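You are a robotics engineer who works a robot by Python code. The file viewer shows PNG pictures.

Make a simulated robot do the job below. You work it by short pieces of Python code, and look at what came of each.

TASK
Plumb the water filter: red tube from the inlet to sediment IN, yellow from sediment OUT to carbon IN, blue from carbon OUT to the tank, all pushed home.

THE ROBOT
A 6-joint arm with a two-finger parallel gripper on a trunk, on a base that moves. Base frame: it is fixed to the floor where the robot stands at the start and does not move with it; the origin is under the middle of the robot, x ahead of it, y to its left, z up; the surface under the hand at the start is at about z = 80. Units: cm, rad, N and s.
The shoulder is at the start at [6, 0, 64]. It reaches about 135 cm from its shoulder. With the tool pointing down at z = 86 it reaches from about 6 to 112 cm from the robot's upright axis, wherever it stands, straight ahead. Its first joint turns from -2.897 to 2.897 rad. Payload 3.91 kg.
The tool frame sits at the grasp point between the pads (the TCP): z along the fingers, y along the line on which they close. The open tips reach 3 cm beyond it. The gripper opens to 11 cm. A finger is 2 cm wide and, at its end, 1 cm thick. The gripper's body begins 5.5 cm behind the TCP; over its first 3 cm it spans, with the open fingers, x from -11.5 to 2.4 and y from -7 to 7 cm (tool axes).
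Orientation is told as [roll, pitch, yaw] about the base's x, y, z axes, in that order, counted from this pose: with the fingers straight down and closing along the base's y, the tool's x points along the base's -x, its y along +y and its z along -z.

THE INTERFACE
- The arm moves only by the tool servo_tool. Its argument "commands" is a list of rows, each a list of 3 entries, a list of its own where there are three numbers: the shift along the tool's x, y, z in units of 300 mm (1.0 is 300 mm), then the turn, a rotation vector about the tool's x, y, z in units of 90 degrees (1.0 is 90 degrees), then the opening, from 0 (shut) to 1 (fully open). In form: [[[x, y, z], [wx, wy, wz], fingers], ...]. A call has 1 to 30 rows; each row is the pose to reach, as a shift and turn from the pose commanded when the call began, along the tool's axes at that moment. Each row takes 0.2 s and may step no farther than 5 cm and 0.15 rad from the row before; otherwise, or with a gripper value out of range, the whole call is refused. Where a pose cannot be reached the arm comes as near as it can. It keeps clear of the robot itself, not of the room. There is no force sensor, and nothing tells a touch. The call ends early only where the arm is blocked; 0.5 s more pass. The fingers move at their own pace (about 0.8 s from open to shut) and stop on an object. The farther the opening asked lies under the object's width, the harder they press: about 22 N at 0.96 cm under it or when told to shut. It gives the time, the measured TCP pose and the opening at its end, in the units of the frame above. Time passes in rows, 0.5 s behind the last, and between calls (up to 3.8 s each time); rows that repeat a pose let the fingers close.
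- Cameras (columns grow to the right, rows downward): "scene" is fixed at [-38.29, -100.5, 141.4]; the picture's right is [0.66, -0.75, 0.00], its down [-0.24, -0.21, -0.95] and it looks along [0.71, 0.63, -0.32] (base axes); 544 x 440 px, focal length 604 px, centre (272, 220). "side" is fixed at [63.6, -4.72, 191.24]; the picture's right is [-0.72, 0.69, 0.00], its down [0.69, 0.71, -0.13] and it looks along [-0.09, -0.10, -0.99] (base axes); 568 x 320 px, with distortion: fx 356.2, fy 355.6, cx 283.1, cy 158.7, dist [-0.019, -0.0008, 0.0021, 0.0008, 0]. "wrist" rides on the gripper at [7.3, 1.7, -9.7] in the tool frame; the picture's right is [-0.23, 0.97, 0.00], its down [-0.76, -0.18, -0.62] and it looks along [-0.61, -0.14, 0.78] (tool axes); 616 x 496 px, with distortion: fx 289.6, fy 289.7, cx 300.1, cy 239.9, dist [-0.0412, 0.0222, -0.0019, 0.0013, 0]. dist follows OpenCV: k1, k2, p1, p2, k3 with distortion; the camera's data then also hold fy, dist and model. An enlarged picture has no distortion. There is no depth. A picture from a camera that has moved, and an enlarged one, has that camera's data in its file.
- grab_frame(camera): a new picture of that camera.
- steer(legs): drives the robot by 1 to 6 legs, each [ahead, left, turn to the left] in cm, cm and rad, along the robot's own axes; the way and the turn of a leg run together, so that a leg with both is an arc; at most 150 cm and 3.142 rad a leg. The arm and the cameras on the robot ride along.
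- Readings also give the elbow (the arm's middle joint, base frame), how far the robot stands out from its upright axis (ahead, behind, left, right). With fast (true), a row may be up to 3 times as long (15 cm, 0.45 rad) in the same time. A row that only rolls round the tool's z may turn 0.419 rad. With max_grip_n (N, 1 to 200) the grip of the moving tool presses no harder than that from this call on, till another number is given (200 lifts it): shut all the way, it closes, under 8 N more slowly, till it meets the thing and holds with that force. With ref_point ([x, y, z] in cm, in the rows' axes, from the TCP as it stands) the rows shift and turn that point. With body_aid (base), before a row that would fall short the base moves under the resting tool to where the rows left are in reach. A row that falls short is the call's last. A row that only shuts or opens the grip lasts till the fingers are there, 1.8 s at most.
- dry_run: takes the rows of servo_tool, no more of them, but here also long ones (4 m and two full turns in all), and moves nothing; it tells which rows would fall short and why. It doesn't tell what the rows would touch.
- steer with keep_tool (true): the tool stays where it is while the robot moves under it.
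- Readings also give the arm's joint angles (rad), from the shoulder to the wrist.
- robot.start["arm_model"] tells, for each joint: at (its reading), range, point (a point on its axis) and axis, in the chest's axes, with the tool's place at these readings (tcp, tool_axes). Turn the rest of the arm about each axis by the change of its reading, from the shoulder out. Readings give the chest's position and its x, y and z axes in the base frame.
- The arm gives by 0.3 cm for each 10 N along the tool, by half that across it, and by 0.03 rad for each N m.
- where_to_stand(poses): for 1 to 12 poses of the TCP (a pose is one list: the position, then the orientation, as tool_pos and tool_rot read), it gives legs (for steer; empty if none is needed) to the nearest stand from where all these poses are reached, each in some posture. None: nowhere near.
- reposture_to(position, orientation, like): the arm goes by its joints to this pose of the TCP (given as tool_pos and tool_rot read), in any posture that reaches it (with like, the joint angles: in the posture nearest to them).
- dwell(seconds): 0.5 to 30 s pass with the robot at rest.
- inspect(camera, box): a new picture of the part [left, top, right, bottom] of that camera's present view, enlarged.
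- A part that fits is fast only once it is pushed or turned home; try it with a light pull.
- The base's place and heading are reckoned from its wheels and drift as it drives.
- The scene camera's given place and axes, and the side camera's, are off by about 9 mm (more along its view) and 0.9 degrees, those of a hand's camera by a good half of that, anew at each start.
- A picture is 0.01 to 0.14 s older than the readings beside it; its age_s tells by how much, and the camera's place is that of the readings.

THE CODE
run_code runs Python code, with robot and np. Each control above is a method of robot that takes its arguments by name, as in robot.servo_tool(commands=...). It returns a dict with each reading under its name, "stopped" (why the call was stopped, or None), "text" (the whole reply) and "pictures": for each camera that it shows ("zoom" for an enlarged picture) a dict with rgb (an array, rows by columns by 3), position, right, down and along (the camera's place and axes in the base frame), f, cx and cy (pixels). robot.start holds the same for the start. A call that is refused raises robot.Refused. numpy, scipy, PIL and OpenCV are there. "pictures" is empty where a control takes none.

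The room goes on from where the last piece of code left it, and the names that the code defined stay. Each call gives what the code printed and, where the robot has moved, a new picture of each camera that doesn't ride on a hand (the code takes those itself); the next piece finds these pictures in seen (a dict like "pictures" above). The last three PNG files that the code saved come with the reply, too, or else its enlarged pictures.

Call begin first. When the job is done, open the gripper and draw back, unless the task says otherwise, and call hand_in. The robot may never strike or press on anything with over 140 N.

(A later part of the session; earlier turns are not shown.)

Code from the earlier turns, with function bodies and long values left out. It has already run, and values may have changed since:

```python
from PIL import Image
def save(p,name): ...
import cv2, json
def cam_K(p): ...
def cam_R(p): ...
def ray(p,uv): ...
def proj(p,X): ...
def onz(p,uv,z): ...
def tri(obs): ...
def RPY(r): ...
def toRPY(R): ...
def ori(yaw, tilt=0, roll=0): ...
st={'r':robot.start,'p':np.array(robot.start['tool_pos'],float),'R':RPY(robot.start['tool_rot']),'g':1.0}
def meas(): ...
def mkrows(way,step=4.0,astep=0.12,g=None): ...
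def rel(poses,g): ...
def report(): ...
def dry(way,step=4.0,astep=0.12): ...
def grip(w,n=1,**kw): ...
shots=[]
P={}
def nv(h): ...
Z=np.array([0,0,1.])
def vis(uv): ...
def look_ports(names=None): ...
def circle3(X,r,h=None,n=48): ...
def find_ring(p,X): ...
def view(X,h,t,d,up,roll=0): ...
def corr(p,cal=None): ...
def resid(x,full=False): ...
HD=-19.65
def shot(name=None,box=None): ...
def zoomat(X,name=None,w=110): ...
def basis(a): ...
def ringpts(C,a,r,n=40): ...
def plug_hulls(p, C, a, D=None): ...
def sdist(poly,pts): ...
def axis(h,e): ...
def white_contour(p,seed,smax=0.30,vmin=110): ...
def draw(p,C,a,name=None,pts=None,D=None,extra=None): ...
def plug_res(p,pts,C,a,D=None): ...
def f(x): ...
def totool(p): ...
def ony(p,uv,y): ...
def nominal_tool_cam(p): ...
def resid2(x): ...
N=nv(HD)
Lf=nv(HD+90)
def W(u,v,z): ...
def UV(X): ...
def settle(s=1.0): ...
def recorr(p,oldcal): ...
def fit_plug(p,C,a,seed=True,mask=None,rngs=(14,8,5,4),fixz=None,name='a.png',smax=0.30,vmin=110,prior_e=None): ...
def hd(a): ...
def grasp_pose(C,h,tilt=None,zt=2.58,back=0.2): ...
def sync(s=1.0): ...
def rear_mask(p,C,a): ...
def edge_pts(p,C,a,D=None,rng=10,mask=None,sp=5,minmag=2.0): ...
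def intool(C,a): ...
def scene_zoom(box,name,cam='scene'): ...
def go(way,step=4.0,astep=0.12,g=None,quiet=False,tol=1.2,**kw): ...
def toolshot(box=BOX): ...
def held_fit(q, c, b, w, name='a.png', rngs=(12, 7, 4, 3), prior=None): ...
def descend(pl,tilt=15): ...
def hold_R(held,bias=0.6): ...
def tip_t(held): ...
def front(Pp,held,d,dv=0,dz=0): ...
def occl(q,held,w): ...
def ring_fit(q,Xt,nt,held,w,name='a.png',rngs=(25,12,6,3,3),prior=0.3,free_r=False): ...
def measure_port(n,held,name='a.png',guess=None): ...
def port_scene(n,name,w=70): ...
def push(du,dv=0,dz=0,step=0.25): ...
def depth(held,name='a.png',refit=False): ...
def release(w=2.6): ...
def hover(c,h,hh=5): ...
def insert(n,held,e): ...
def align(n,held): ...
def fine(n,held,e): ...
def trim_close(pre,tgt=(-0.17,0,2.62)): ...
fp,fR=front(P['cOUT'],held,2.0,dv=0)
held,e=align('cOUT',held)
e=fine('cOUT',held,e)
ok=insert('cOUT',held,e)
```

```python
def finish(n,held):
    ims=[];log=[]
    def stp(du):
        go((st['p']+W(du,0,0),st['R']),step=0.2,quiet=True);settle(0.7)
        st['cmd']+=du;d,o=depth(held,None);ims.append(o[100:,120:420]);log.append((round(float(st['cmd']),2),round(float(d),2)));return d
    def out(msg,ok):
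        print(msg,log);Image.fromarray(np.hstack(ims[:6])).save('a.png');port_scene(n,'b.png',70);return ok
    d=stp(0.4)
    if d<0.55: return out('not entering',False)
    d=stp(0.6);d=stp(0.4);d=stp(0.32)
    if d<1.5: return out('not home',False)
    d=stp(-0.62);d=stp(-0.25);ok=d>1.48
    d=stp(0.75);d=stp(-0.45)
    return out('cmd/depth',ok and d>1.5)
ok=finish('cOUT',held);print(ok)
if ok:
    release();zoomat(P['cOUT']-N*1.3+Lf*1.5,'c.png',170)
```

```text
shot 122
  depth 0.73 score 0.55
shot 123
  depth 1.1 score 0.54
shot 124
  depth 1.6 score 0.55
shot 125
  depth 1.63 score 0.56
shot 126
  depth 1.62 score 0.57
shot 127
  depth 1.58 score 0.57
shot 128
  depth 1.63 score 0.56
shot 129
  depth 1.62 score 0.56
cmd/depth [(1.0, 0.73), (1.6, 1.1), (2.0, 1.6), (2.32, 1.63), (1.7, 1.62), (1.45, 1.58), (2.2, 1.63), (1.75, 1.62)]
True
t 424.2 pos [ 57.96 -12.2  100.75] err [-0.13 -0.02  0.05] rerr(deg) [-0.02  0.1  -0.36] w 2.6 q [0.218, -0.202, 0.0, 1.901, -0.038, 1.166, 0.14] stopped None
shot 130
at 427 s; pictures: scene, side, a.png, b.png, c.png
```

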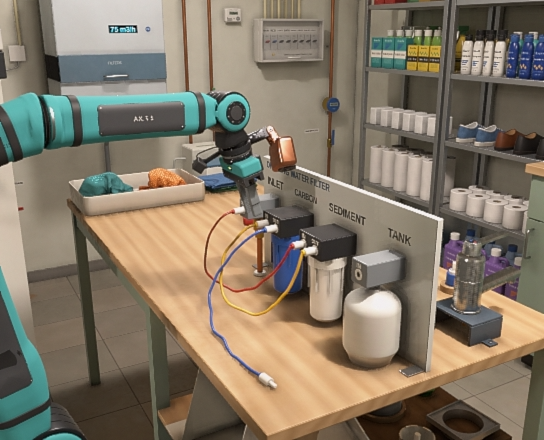

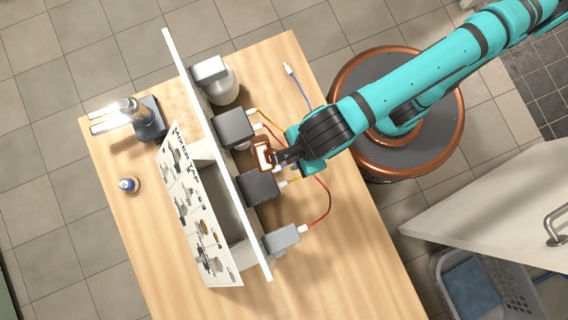

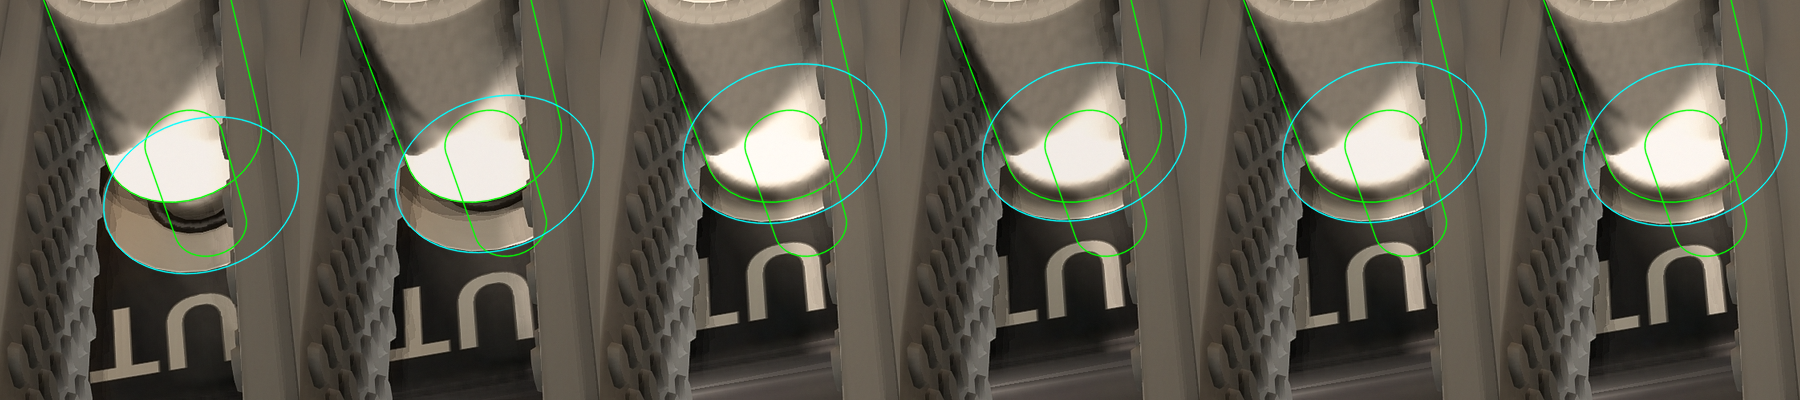

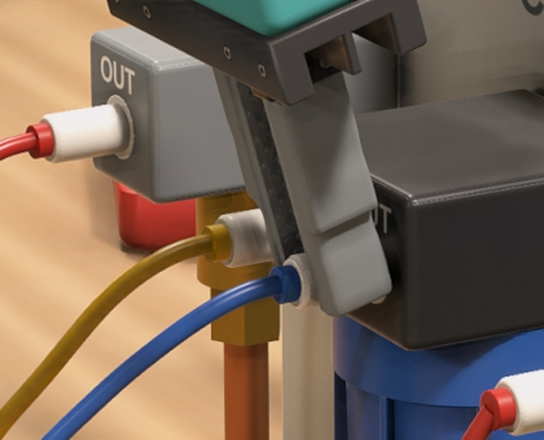

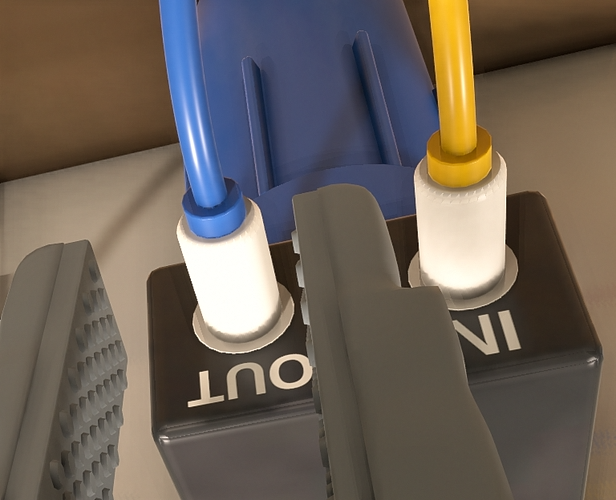

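```python
c=onz(seen['side'],(288,69),80.65);print(UV(c))
gp,gR=grasp_pose(c,-103)
go([(W(48,5,112),ori(HD,15)),(W(43,-18,110),ori(-80,15)),(gp+Z*13,gR)],g=3.6/11);sync(0.7)
p=shot('b.png')
```

```text
[ 41.73 -22.85  80.65]
t 431.3 pos [ 32.07 -34.88  95.77] err [ 0.26 -0.17 -0.37] rerr(deg) [ 0.04 -0.29  0.11] w 3.58 q [0.833, -0.323, 0.0, 2.087, -0.222, 1.23, 1.023] stopped None
shot 131
at 432 s; pictures: scene, side, b.png
```

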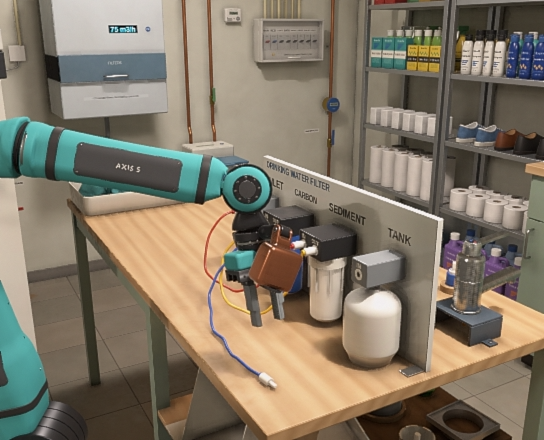

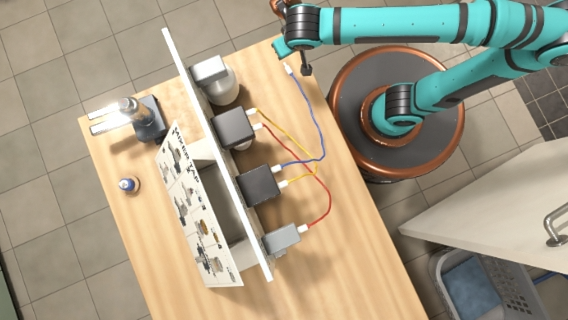

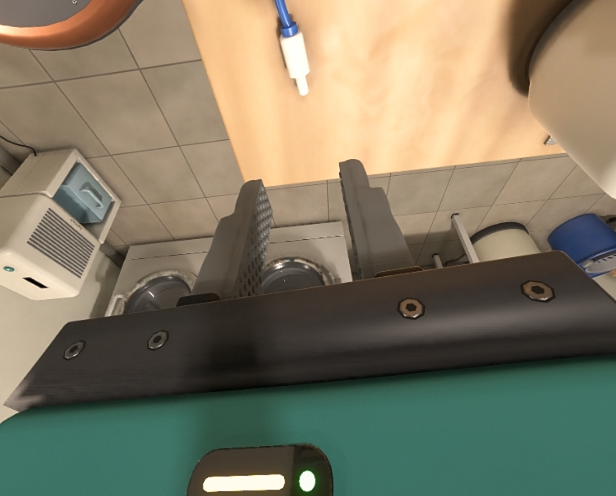

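```python
c=onz(shots[-1],(295,57),80.65);h=hd(onz(shots[-1],(303,91),80.65)-c);print(UV(c),h)
pl=hover(c,h);pre=descend(pl);held=trim_close(pre)
assert 1.25<st['r']['width']<1.55
fp,fR=front(P['tank'],held,2.0,dv=1.15)
go([(W(43,-21,94),ori(-90,15)),(W(45,-21,101),ori(-60,15)),(W(49,-22,101.5),ori(HD,15.5)),(fp,fR)],step=2,astep=0.08);sync(0.7)
held,e=align('tank',held)
```

```text
[ 42.26 -21.68  80.65] -102.21228189012211
shot 132
plug [ 32.78 -34.56  80.53] uv [ 42.5  -21.53  80.53] head/elev [-102.08   -1.26] res 0.04 138
shot 133
plug [ 32.62 -34.45  80.59] uv [ 42.31 -21.47  80.59] head/elev [-102.34   -1.54] res 0.04 140
in tool [-0.22 -0.06  2.76] axis [-0.96  0.    0.28] tilt 16.38 side 0.1
shot 134
held [-0.28 -0.03  2.7 ] tilt 16.5 side 0.15 tip [-3.06 -0.03  3.52] res 0.02 251
shot 135
held [-0.28 -0.05  2.7 ] tilt 16.24 side 0.13 tip [-3.07 -0.04  3.51] res 0.04 253
shot 136
held [-0.14  0.04  2.66] tilt 16.53 side 0.2 tip [-2.92  0.05  3.49] res 0.03 256
t 440.4 pos [ 32.76 -33.73  83.19] err [0.01 0.05 0.09] rerr(deg) [ 0.06 -0.01 -0.06] w 1.38 q [0.799, -0.274, 0.0, 2.288, -0.258, 0.997, 1.115] stopped None
shot 137
held [-0.14 -0.02  2.65] tilt 16.5 side 0.35 tip [-2.93 -0.    3.48] res 0.2 55
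t 447.4 pos [ 44.26 -39.43 100.47] err [-0.03 -0.02 -0.2 ] rerr(deg) [-0.23  0.17 -0.08] w 1.38 q [0.85, -0.164, 0.0, 1.873, 0.14, 1.19, -0.543] stopped None
shot 138
held [-0.14 -0.02  2.65] tilt 16.51 side -0.15 tip [-2.93 -0.03  3.48] res 0.11 55
shot 139
ring [-4.78 -1.22  3.88] n [29, 65] res 0.06 
  port uv [ 60.8  -23.33  98.13]  port-tip (u,v,z) [ 1.89 -1.19  0.13]
shot 140
ring [-3.43 -0.05  3.64] n [32, 22] res 0.06 
  port uv [ 60.73 -23.33  98.19]  port-tip (u,v,z) [ 0.53 -0.02 -0.02]
at 452 s; pictures: scene, side, c.png, a.png, b.png
```

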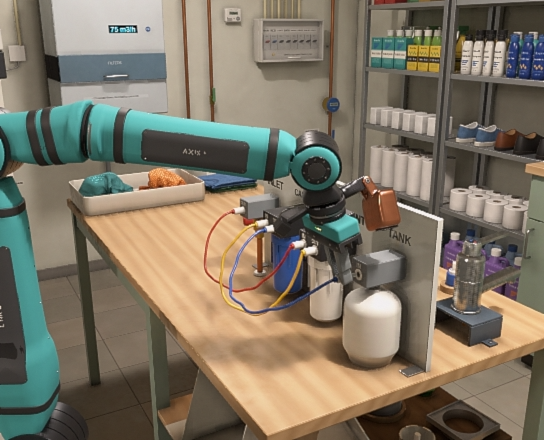

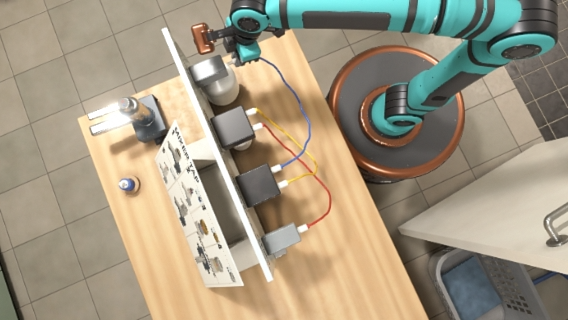

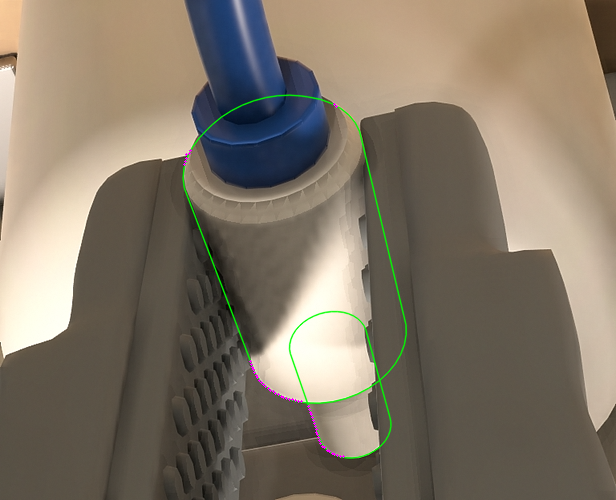

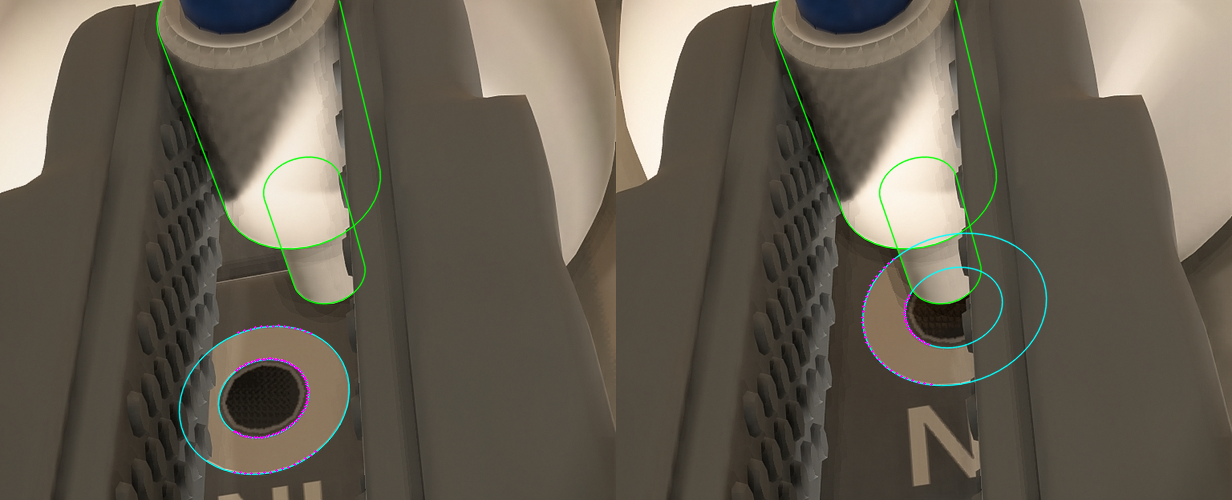

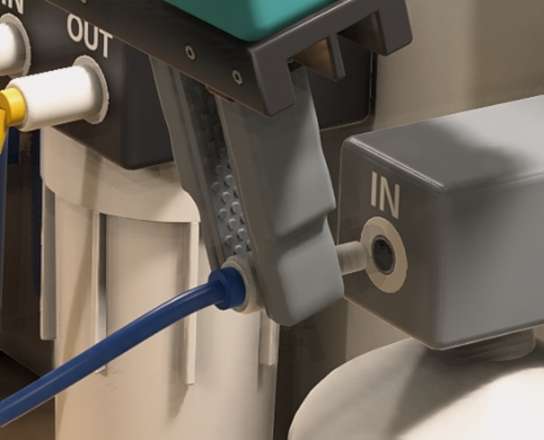

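```python
go((st['p']+W(e[0]+0.6,e[1]*0.8,e[2]*0.7),st['R']),step=0.2,quiet=True);settle(0.7);st['cmd']=0.6
d,o=depth(held,'c.png')
assert d>0.22
ok=finish('tank',held);print(ok)
if ok:
    release();zoomat(P['tank']-N*1.3,'c.png',120)
```

```text
shot 141
  depth 0.38 score 0.38
shot 142
  depth 0.78 score 0.41
shot 143
  depth 1.18 score 0.43
shot 144
  depth 1.61 score 0.44
shot 145
  depth 1.8 score 0.45
shot 146
  depth 1.77 score 0.45
shot 147
  depth 1.64 score 0.45
shot 148
  depth 1.79 score 0.45
shot 149
  depth 1.78 score 0.46
cmd/depth [(1.0, 0.78), (1.6, 1.18), (2.0, 1.61), (2.32, 1.8), (1.7, 1.77), (1.45, 1.64), (2.2, 1.79), (1.75, 1.78)]
True
t 467.6 pos [ 47.5  -41.63 100.69] err [ 0.07  0.17 -0.09] rerr(deg) [-0.11  0.02 -0.09] w 2.57 q [0.834, -0.099, 0.0, 1.806, 0.14, 1.189, -0.527] stopped None
shot 150
at 470 s; pictures: scene, side, a.png, b.png, c.png
```

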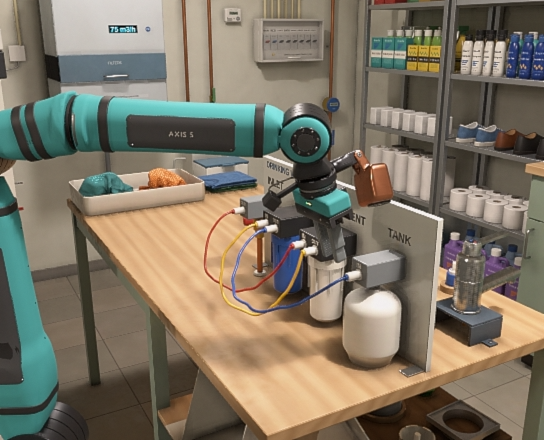

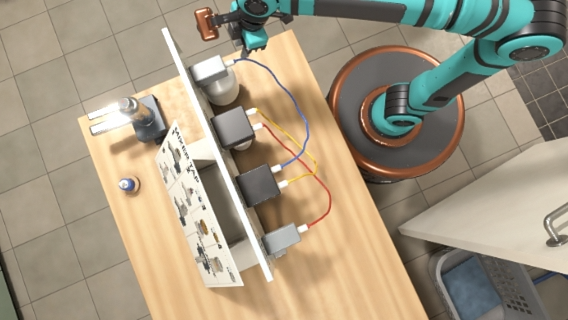

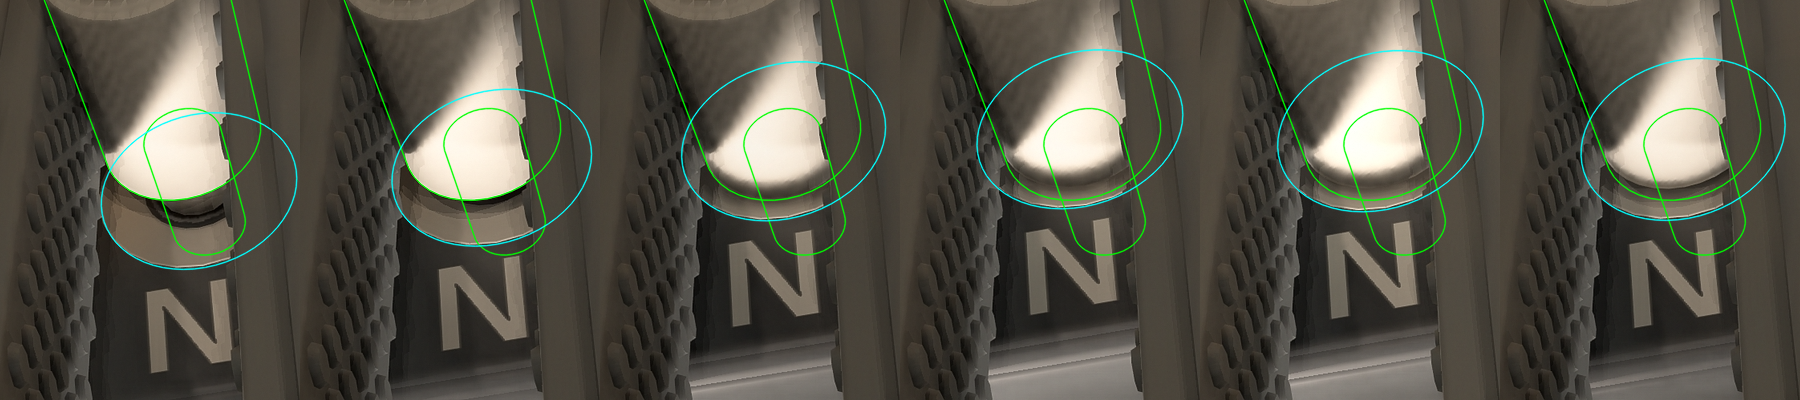

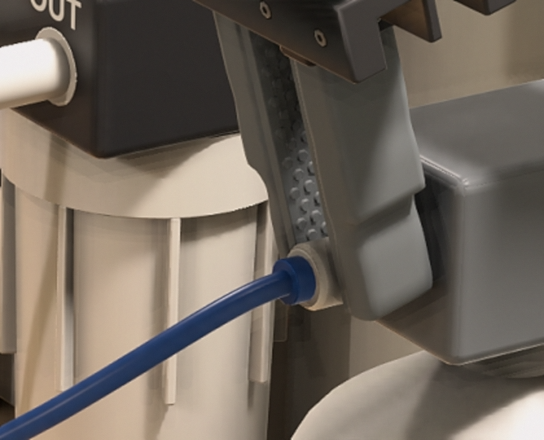

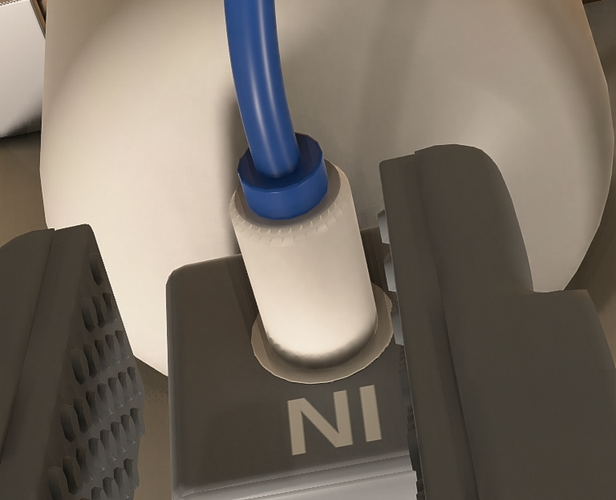

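```python
go([(W(50,-22,114),ori(HD,15))],g=1.0)
tiles=[]
for n in ['inlet','cIN','cOUT','sIN','sOUT','tank'][::-1]:
    go((W(57,P[n]@Lf,113),ori(HD,3)),quiet=True);sync(0.6)
    p=zoomat(P[n]-N*1.3,None,90)
    C,a=fit_plug(p,P[n]-N*1.305,N,seed=False,rngs=(20,10,5,3),name=None)
    X=ring_fit(p,C+a*1.305,N,(C,a),None,None,rngs=(6,4,3),prior=0.5)
    print(n,'ring minus collar face (u,v,z)',UV(X-(C+a*1.305)))
    im=np.asarray(p['rgb']).astype(np.uint8)[::-1,::-1][60:440,110:510].copy();cv2.putText(im,n,(5,25),0,0.9,(0,255,0),2);tiles.append(im)
tiles=tiles[::-1];Image.fromarray(np.vstack([np.hstack(tiles[:3]),np.hstack(tiles[3:])])).save('a.png')
go([(W(45,32,122),ori(-10,10)),(np.array([54,20,126.]),ori(0,5))]);settle(2)
scene_zoom([190,170,420,380],'b.png');scene_zoom([170,40,360,270],'c.png','side');
```

```text
t 471.6 pos [ 39.68 -37.79 113.94] err [-0.01 -0.26 -0.06] rerr(deg) [0.03 0.1  0.4 ] w 11.0 q [0.897, -0.213, 0.0, 1.665, 0.14, 1.466, -0.559] stopped None
shot 151
plug [ 48.13 -42.16  97.98] uv [ 59.5  -23.52  97.98] head/elev [-20.52  -9.78] res 0.43 114
ring [ 49.11 -42.51  98.16] n [65, 0] res 0.03 
tank ring minus collar face (u,v,z) [-0.25  0.03  0.4 ]
shot 152
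plug [ 53.17 -28.08  98.06] uv [59.52 -8.56 98.06] head/elev [-20.52  -8.86] res 0.47 117
ring [ 54.4  -28.56  97.87] n [6, 33] res 0.52 
sOUT ring minus collar face (u,v,z) [ 0.03 -0.02  0.01]
shot 153
plug [ 54.54 -23.99  98.04] uv [59.43 -4.25 98.04] head/elev [-19.97  -4.03] res 0.42 122
ring [ 55.67 -24.38  98.22] n [65, 0] res 0.19 
sIN ring minus collar face (u,v,z) [-0.11  0.02  0.27]
shot 154
plug [ 58.69 -12.53  98.18] uv [59.48  7.94 98.18] head/elev [-20.56  -8.06] res 0.52 128
ring [ 59.84 -12.94  98.27] n [65, 0] res 0.05 
cOUT ring minus collar face (u,v,z) [-0.07  0.02  0.27]
shot 155
plug [60.1  -8.43 98.11] uv [59.43 12.27 98.11] head/elev [-20.26  -4.9 ] res 0.35 122
ring [61.24 -8.84 98.23] n [65, 0] res 0.01 
cIN ring minus collar face (u,v,z) [-0.09  0.02  0.23]
shot 156
plug [64.37  2.99 98.18] uv [59.61 24.47 98.18] head/elev [-18.98  12.11] res 0.41 113
ring [65.59  2.65 98.42] n [6, 51] res 0.93 
inlet ring minus collar face (u,v,z) [-0.01  0.07 -0.03]
t 484.1 pos [ 54.01  20.19 126.17] err [0.01 0.19 0.17] rerr(deg) [-0.34 -0.1  -0.09] w 11.0 q [-0.415, -0.072, 0.0, 1.29, -0.042, 1.841, 0.401] stopped None
at 486 s; pictures: scene, side, a.png, b.png, c.png
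```

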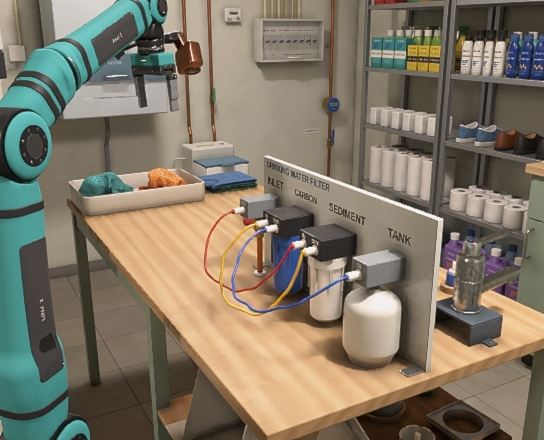

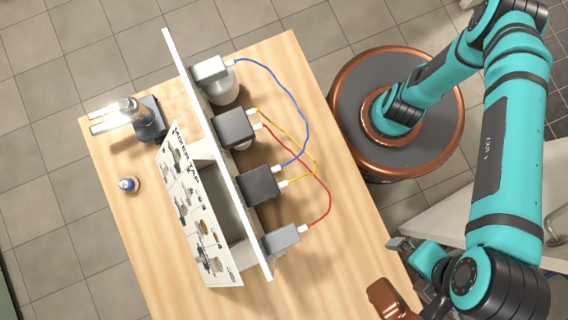

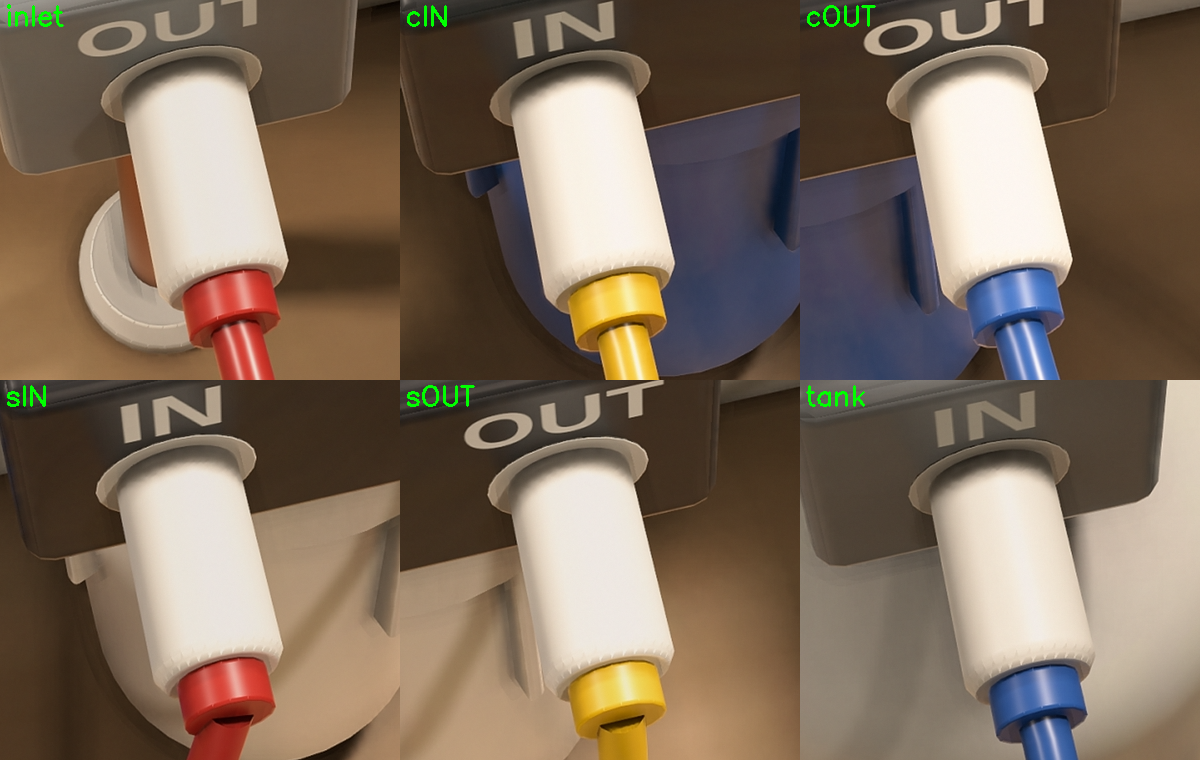

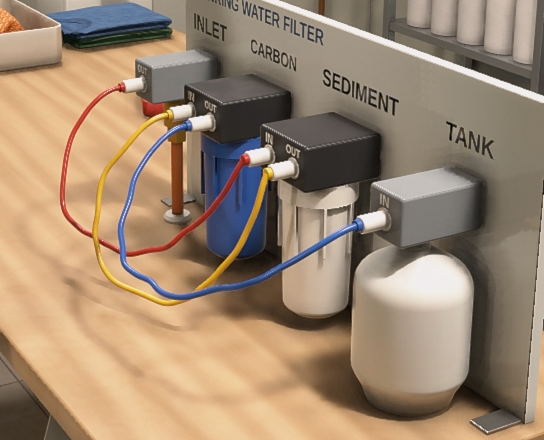

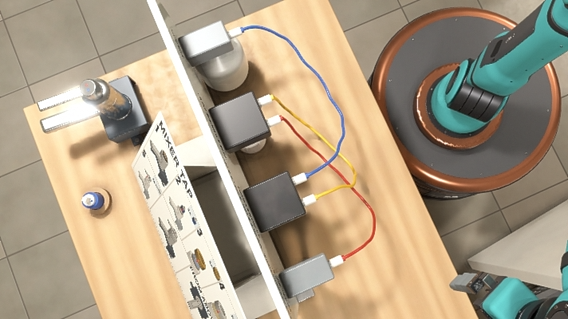

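Request:
hand_in()

```text
Handed in.
```

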